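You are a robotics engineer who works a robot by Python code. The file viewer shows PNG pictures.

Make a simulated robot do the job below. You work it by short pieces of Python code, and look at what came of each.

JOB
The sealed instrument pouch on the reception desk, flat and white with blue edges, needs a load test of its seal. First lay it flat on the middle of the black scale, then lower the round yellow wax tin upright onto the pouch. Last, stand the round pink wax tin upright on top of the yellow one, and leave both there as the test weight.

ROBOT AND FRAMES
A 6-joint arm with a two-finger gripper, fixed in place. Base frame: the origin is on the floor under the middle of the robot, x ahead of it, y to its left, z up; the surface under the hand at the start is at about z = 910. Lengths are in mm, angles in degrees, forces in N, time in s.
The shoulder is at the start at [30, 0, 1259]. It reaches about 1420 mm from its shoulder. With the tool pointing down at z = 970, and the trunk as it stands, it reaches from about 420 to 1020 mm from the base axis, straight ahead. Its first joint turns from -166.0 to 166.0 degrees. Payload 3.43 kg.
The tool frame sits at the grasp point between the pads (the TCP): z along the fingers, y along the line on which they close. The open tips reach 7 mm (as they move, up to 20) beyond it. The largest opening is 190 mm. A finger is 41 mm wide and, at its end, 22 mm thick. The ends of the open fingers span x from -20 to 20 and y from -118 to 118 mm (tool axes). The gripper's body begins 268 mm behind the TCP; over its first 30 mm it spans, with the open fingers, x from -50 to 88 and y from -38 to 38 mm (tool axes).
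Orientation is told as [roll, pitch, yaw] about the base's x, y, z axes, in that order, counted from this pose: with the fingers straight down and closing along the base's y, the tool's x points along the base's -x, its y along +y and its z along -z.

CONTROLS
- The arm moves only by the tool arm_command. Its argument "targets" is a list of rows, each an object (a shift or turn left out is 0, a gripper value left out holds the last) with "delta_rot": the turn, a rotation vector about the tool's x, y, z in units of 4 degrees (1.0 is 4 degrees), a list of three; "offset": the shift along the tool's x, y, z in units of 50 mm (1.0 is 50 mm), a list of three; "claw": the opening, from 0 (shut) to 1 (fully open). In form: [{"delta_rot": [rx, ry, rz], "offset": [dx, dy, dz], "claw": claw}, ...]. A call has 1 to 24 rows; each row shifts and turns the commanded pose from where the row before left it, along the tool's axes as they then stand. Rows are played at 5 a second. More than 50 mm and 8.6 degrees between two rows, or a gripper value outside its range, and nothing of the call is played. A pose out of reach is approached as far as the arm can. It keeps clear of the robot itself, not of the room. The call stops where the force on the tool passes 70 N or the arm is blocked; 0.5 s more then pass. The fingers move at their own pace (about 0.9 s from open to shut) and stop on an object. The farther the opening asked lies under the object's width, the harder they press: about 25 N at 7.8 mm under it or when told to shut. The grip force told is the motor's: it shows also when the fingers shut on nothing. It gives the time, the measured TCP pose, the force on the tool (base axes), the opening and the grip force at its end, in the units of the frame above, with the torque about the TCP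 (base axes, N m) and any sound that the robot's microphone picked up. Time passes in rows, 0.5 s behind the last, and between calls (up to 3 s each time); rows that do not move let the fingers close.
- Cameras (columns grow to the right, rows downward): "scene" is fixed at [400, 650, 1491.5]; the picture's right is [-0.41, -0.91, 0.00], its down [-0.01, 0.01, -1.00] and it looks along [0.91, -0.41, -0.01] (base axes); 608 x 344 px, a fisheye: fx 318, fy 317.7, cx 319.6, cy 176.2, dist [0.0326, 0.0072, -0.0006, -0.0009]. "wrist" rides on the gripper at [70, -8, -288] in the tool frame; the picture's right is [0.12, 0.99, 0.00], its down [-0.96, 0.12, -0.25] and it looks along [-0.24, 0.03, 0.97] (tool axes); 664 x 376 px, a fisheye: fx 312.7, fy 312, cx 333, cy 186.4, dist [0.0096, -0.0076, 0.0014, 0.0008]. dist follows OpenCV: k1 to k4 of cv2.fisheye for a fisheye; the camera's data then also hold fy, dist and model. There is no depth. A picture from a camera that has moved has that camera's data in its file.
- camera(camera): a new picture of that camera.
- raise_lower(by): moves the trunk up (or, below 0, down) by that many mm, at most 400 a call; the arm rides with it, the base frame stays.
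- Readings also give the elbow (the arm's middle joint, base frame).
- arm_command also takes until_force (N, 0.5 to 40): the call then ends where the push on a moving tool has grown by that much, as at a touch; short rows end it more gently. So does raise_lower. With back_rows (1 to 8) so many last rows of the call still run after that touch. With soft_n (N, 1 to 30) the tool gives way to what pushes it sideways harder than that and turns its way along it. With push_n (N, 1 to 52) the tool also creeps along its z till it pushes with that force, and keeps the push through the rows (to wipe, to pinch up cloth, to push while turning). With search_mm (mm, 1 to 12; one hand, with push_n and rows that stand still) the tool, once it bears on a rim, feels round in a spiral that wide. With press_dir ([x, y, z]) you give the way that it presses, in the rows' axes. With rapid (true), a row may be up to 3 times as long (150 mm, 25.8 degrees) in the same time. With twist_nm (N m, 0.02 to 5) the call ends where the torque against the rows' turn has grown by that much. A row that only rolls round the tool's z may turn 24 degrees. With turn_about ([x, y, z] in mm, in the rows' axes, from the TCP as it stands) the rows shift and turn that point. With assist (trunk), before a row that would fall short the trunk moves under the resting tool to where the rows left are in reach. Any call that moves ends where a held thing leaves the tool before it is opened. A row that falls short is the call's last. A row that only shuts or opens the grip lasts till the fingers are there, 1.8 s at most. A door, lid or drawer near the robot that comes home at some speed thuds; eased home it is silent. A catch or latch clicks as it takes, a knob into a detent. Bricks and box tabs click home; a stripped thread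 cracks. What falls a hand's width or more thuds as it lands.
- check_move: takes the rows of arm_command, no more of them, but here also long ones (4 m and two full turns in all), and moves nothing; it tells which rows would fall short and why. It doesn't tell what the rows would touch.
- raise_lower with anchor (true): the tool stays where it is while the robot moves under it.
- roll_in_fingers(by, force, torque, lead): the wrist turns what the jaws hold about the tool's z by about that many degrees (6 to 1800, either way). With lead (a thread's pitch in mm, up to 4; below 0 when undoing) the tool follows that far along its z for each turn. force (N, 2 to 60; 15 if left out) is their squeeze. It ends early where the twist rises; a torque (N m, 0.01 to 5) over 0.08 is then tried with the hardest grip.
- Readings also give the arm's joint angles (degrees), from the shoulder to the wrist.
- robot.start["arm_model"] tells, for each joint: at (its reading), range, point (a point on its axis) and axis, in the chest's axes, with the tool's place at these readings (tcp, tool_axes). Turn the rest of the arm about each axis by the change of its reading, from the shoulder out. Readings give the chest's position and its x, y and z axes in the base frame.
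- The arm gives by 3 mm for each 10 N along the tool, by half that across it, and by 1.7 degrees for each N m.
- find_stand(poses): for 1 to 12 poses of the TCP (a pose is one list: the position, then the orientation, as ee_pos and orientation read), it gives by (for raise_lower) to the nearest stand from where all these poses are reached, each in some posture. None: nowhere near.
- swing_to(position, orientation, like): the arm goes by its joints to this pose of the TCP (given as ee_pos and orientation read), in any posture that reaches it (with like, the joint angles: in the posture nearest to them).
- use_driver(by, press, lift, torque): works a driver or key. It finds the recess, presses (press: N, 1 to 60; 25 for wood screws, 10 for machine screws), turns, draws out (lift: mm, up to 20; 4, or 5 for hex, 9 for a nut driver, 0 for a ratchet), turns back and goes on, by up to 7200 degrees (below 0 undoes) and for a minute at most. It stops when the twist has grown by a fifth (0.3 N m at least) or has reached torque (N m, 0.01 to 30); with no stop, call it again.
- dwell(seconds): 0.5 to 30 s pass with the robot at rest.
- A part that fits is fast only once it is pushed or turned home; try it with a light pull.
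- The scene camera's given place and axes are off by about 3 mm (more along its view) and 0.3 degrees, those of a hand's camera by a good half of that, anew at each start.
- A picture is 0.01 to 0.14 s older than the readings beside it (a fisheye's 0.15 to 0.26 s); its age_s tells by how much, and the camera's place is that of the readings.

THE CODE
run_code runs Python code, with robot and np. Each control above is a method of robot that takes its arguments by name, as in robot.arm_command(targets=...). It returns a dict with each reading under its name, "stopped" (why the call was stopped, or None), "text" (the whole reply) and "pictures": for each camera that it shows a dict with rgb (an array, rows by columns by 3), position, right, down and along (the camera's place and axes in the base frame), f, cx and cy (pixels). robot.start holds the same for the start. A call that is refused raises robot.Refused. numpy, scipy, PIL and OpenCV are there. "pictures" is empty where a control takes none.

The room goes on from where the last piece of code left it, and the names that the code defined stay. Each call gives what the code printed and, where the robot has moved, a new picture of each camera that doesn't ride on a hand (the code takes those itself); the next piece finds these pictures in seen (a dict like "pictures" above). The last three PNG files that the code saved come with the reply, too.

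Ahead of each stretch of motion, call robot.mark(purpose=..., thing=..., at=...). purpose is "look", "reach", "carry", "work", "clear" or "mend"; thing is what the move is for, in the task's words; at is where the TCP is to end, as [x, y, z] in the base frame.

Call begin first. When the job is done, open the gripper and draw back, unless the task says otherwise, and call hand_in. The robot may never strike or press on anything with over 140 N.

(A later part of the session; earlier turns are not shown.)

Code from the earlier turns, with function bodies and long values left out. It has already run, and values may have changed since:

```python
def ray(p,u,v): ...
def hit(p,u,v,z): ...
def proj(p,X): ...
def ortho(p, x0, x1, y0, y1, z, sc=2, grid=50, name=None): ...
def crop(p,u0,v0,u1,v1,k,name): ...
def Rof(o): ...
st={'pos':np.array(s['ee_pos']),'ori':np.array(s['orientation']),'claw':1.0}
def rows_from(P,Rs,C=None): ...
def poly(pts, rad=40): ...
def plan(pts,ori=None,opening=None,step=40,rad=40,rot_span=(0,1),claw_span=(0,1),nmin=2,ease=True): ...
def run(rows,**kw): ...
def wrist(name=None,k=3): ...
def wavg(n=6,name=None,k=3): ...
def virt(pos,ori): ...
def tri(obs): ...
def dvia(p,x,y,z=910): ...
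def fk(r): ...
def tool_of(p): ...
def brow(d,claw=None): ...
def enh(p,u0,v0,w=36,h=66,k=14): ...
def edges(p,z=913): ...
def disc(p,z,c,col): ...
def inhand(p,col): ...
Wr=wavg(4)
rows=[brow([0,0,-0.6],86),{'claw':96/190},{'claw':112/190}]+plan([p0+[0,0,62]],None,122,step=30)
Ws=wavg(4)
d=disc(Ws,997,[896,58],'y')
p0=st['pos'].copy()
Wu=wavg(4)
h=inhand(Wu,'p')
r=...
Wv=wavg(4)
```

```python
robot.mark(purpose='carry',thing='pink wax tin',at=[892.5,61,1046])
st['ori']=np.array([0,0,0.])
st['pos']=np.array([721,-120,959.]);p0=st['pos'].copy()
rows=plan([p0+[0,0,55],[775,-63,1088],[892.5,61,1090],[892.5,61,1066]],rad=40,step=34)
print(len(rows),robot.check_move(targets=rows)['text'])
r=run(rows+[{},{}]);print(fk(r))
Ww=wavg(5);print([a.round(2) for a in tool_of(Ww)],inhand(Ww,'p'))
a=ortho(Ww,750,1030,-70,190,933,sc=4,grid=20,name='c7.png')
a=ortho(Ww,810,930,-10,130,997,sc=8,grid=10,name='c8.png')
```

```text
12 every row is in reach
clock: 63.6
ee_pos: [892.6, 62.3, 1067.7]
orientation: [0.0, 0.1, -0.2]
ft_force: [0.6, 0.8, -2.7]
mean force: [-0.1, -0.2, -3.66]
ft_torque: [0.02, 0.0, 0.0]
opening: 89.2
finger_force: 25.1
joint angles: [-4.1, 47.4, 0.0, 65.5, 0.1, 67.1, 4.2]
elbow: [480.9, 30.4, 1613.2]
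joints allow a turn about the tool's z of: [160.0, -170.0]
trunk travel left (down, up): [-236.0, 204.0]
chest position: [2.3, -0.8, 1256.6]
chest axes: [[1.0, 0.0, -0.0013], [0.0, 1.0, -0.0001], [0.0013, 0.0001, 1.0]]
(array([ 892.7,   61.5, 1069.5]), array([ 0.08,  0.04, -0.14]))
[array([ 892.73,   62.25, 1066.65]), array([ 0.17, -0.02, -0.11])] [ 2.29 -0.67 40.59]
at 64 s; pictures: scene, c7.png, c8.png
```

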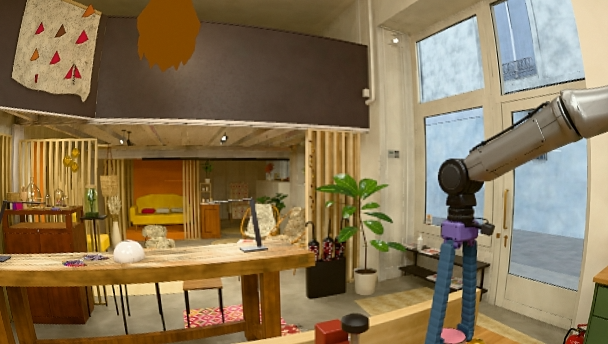

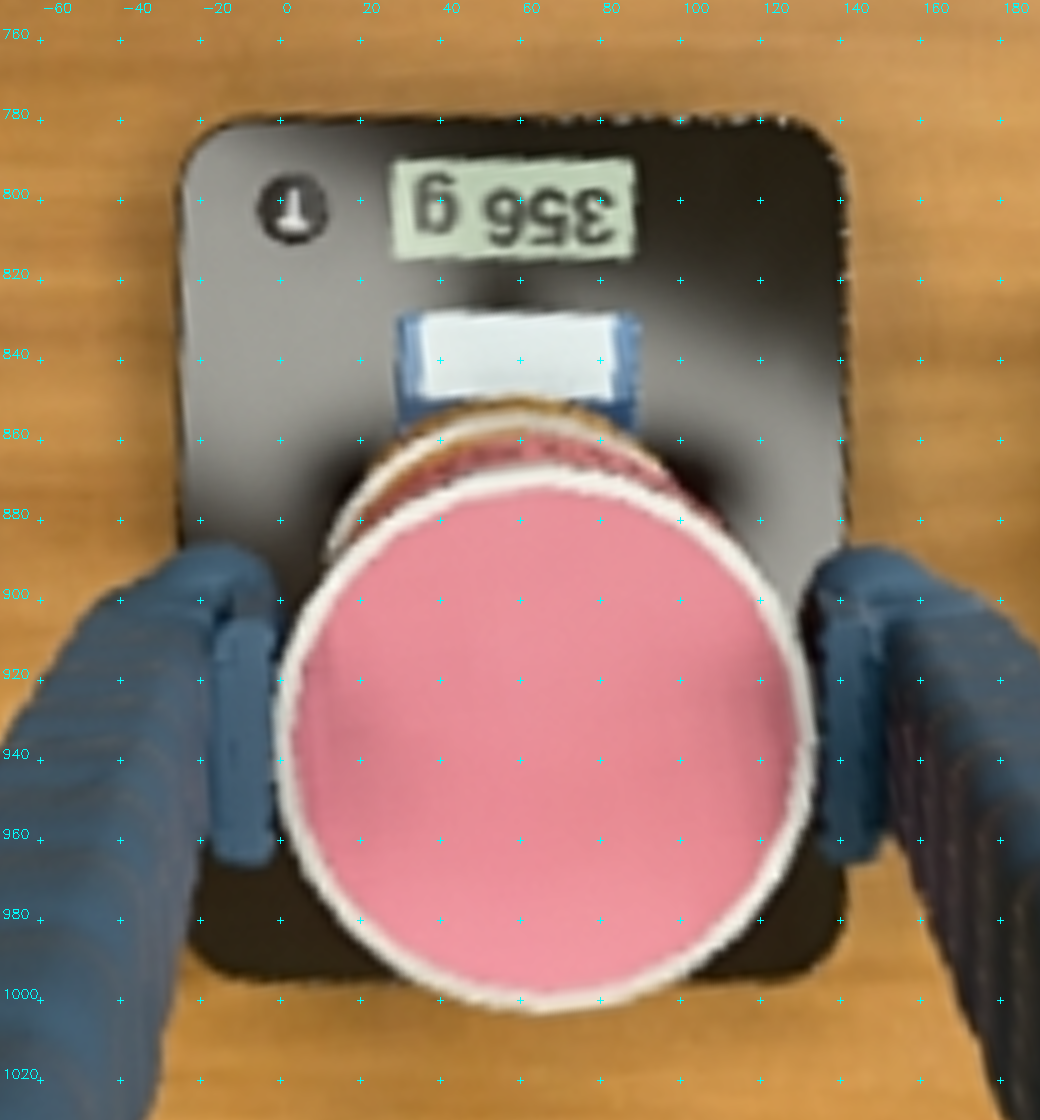

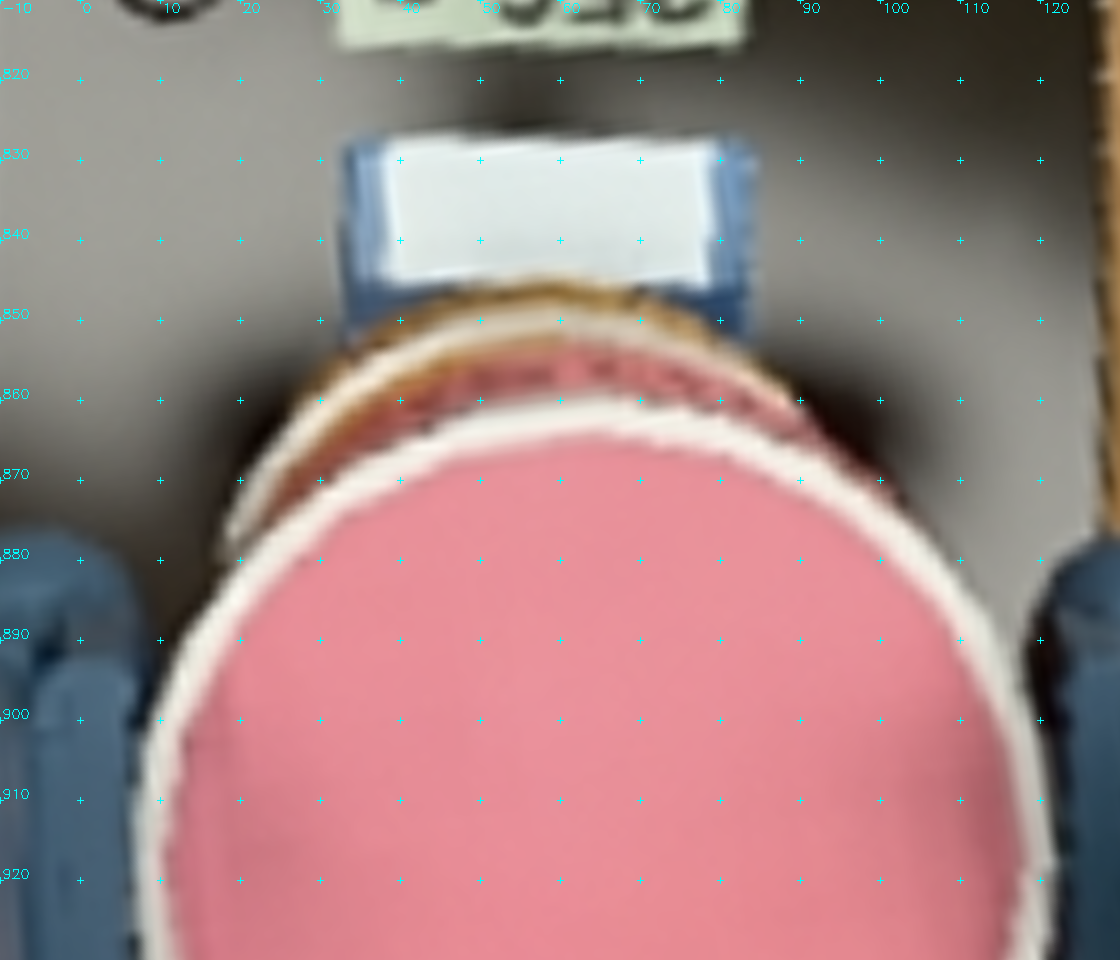

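```python
st['ori']=np.array([0,0,0.])
rows=[brow([-1,-1.3,-4]),brow([-0.8,-1.2,-5]),brow([0,0,-4]),brow([0,0,-2.5])]+[brow([0,0,-1.2])]*12
r=run(rows,until_force=4);print(fk(r))
Wx=wavg(5);print([a.round(2) for a in tool_of(Wx)],inhand(Wx,'p'))
a=ortho(Wx,780,960,-20,140,997,sc=6,grid=10,name='c9.png')
```

```text
clock: 66.7
ee_pos: [893.4, 59.8, 1043.8]
orientation: [-0.1, 0.1, -0.1]
ft_force: [0.3, -0.6, -2.2]
ft_torque: [-0.01, 0.02, 0.02]
opening: 89.2
finger_force: 24.8
joint angles: [-3.9, 48.3, 0.0, 67.0, 0.0, 64.8, 4.1]
elbow: [482.5, 30.9, 1606.2]
joints allow a turn about the tool's z of: [160.0, -170.0]
trunk travel left (down, up): [-236.0, 204.0]
chest position: [2.3, -0.9, 1256.6]
chest axes: [[1.0, 0.0, -0.0013], [0.0, 1.0, 0.0], [0.0013, 0.0, 1.0]]
stopped in row 13: the force on the tool changed by as much as was asked; the commanded pose now lies on the row's line, as far along as the tool got
(array([ 892. ,   57.7, 1045.1]), array([-0.01,  0.13, -0.21]))
[array([ 892.16,   58.31, 1043.62]), array([-0.06, -0.11, -0.14])] [ 2.23 -0.68 40.66]
at 67 s; pictures: scene, c9.png
```

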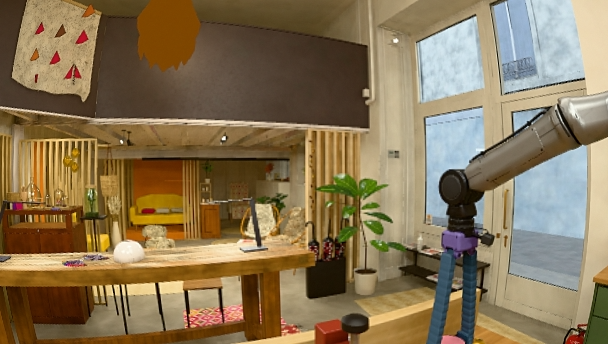

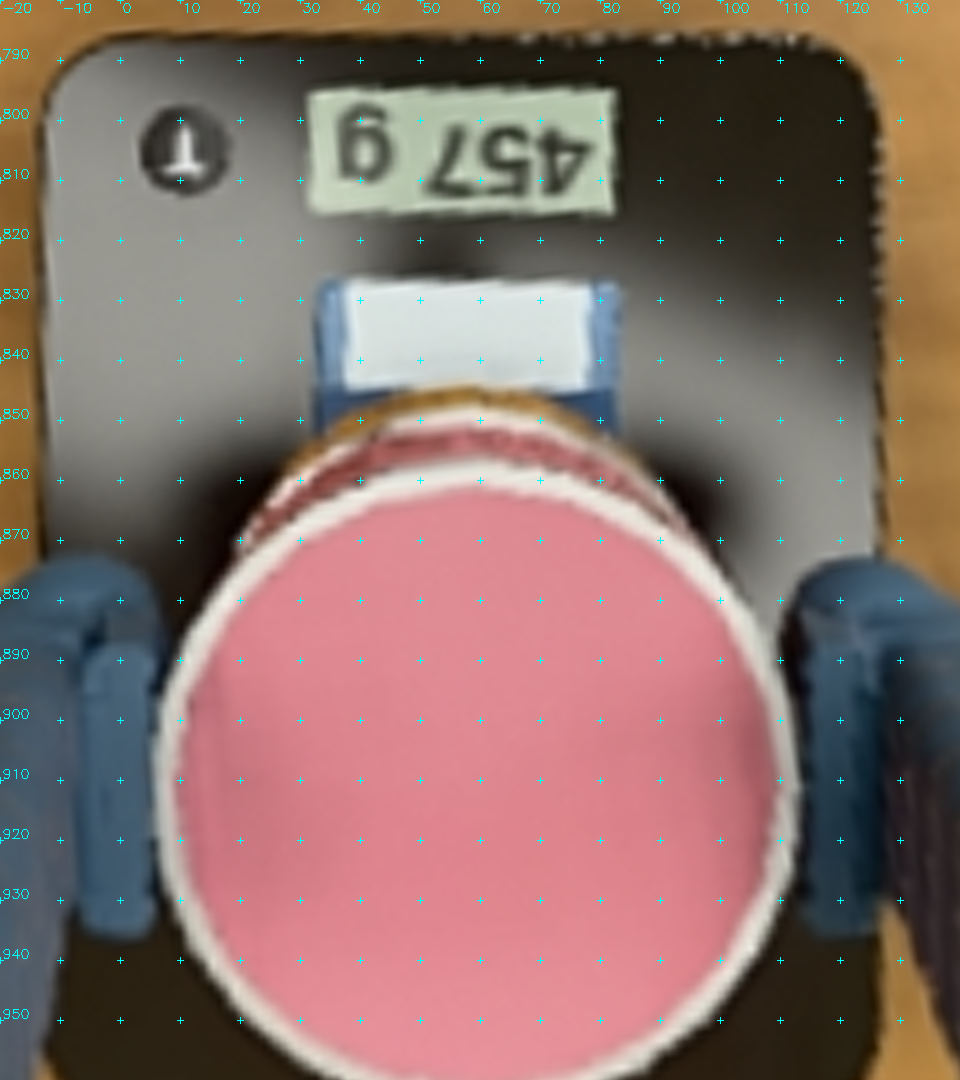

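```python
robot.mark(purpose='clear',thing='pink wax tin',at=[750,60,1165])
st['ori']=np.array([0,0,0.])
p0=st['pos'].copy()
st['claw']=114/190
rows=[brow([0,0,-0.6],86),{'claw':96/190},{'claw':114/190}]+plan([p0+[0,0,70],[750,60,1165]],None,190,step=36,rad=35)
print(robot.check_move(targets=rows)['text'])
r=run(rows+[{},{}])
Wy=wavg(5,'wy.png');print(disc(Wy,1061,[895,59],'p'))
crop(Wy,250,170,410,330,7,'d1.png')
```

```text
every row is in reach
clock: 70.0
ee_pos: [748.8, 57.9, 1166.5]
orientation: [0.1, 0.0, -0.1]
ft_force: [0.0, 0.2, -0.9]
mean force: [-0.61, 0.12, 0.32]
ft_torque: [-0.02, -0.03, -0.01]
opening: 190.1
finger_force: 0.0
joint angles: [-4.5, 29.1, 0.0, 87.5, 0.3, 63.4, 4.5]
elbow: [343.7, 23.3, 1732.9]
joints allow a turn about the tool's z of: [160.0, -170.0]
trunk travel left (down, up): [-236.0, 204.0]
chest position: [0.0, -0.5, 1257.4]
chest axes: [[1.0, 0.0, -0.0007], [0.0, 1.0, 0.0], [0.0007, 0.0, 1.0]]
[893.39979498  56.92871145  40.20546787]
at 70 s; pictures: scene, wy.png, d1.png
```

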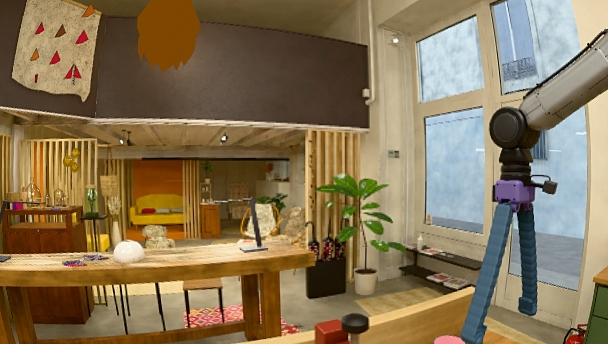

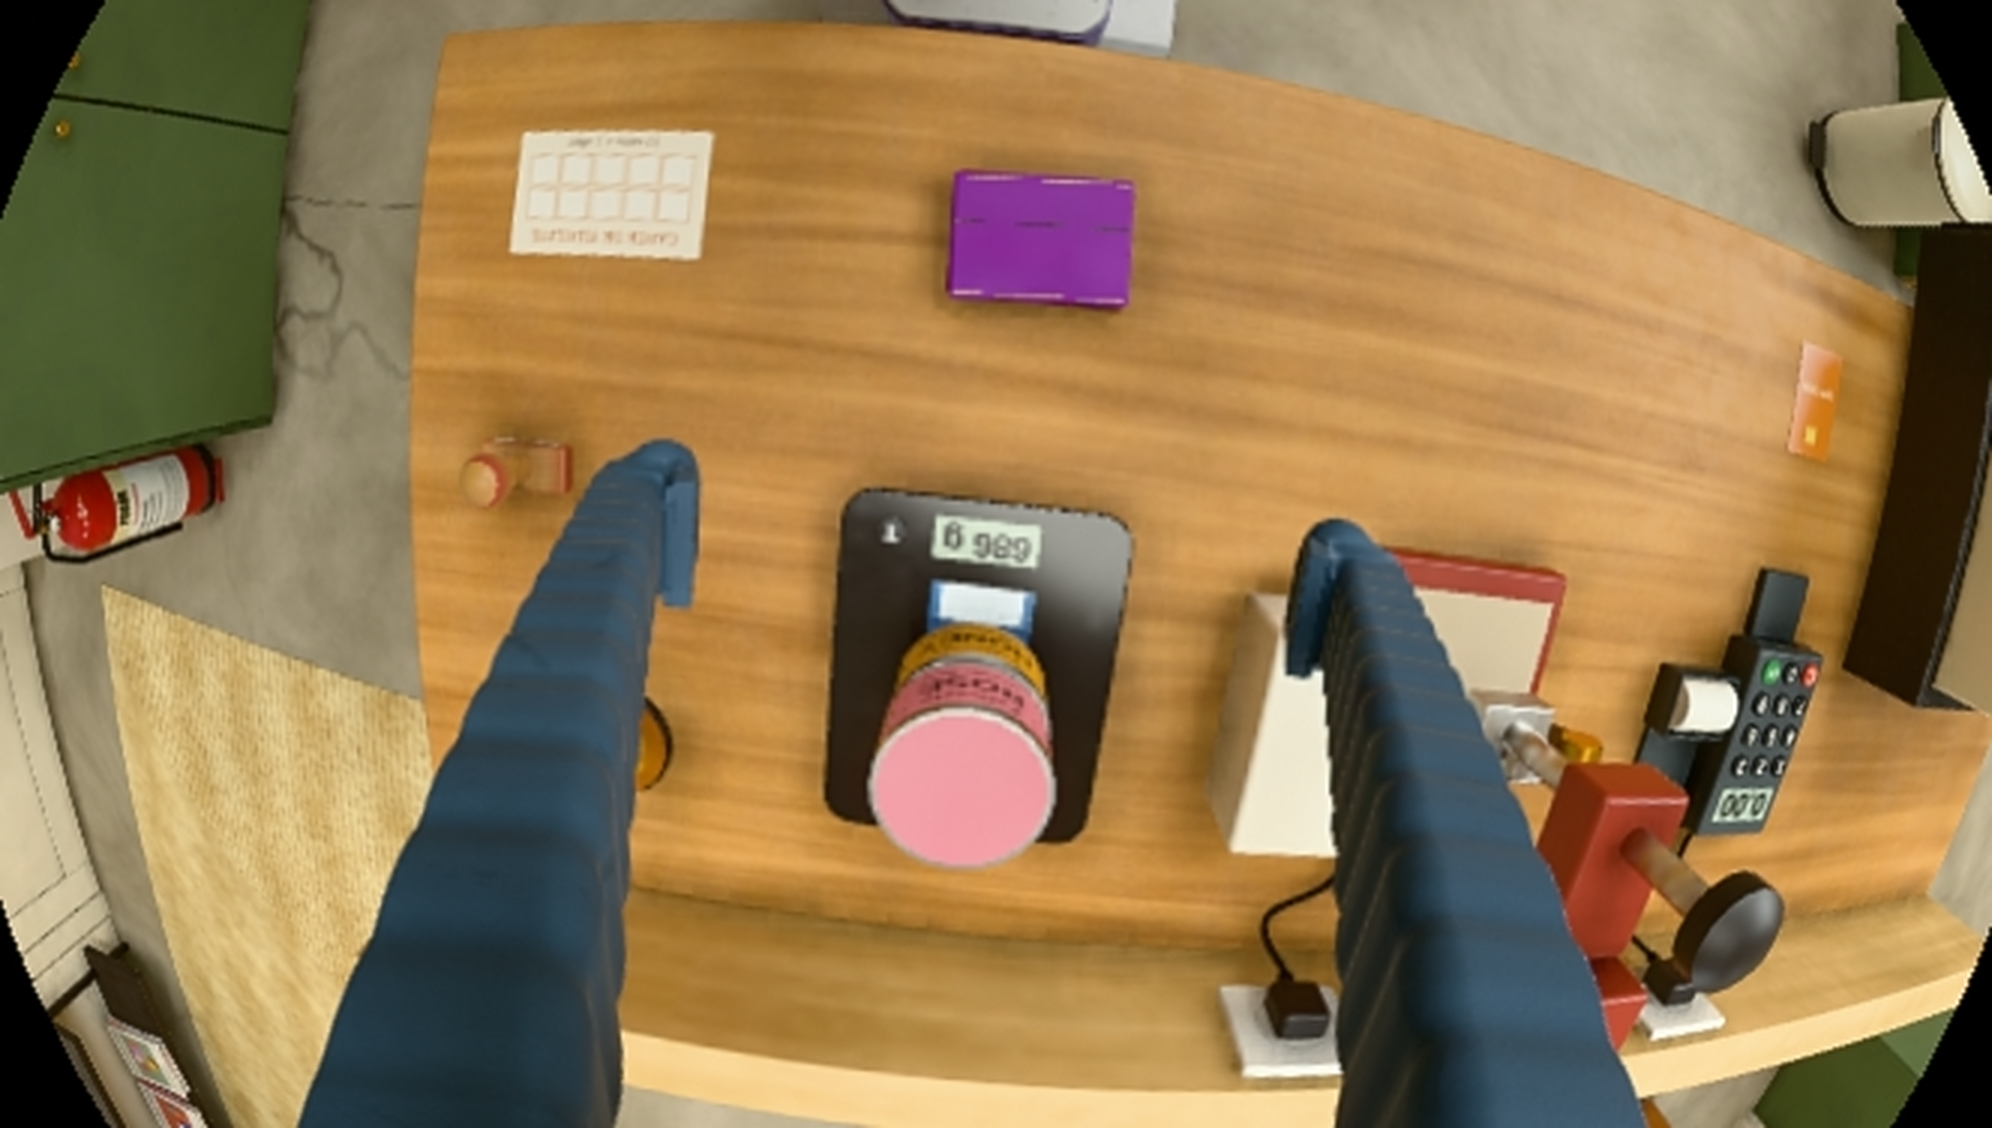

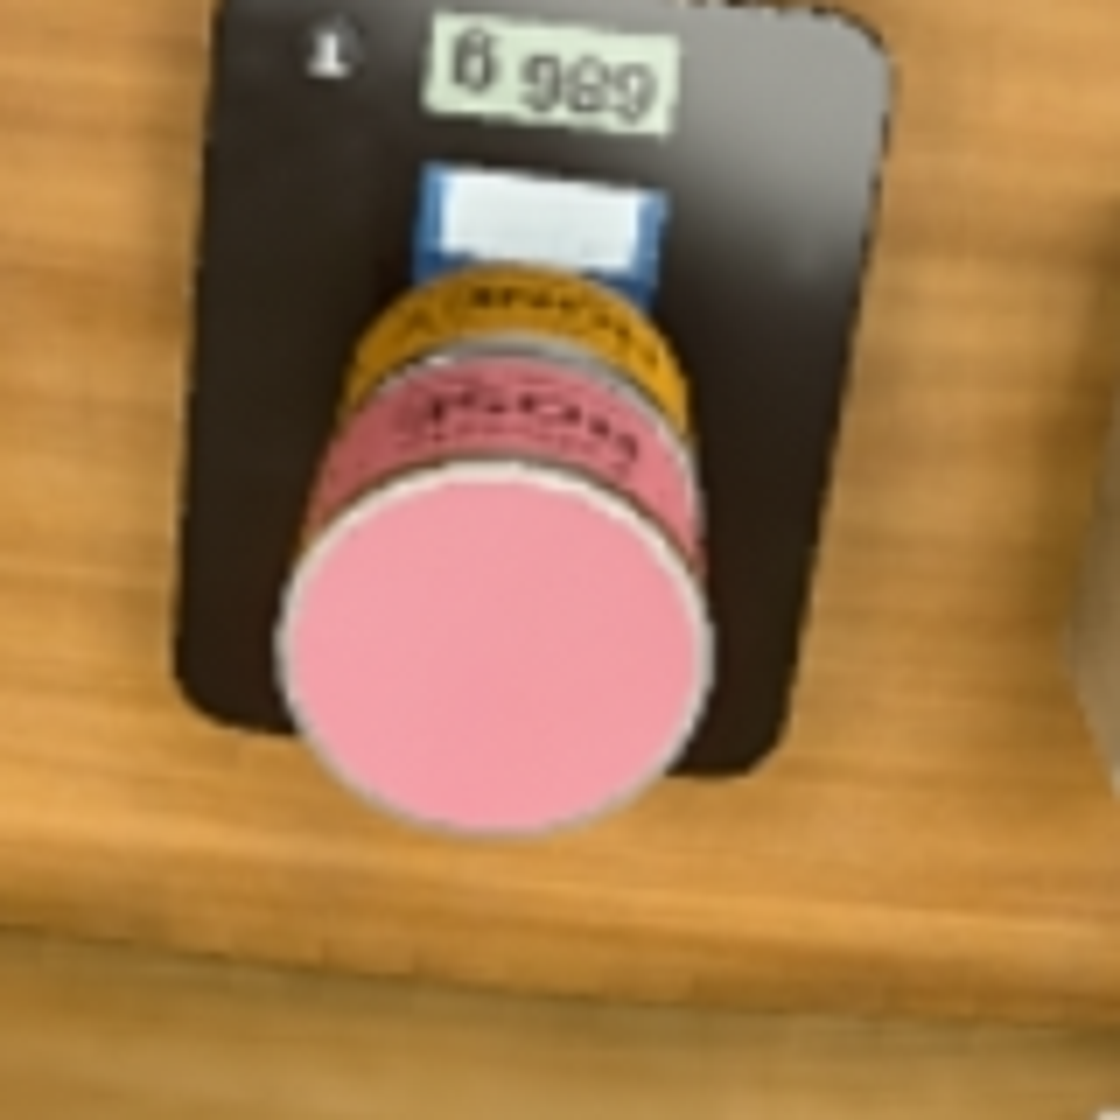

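Request:
hand_in()

```text
Handed in.
```

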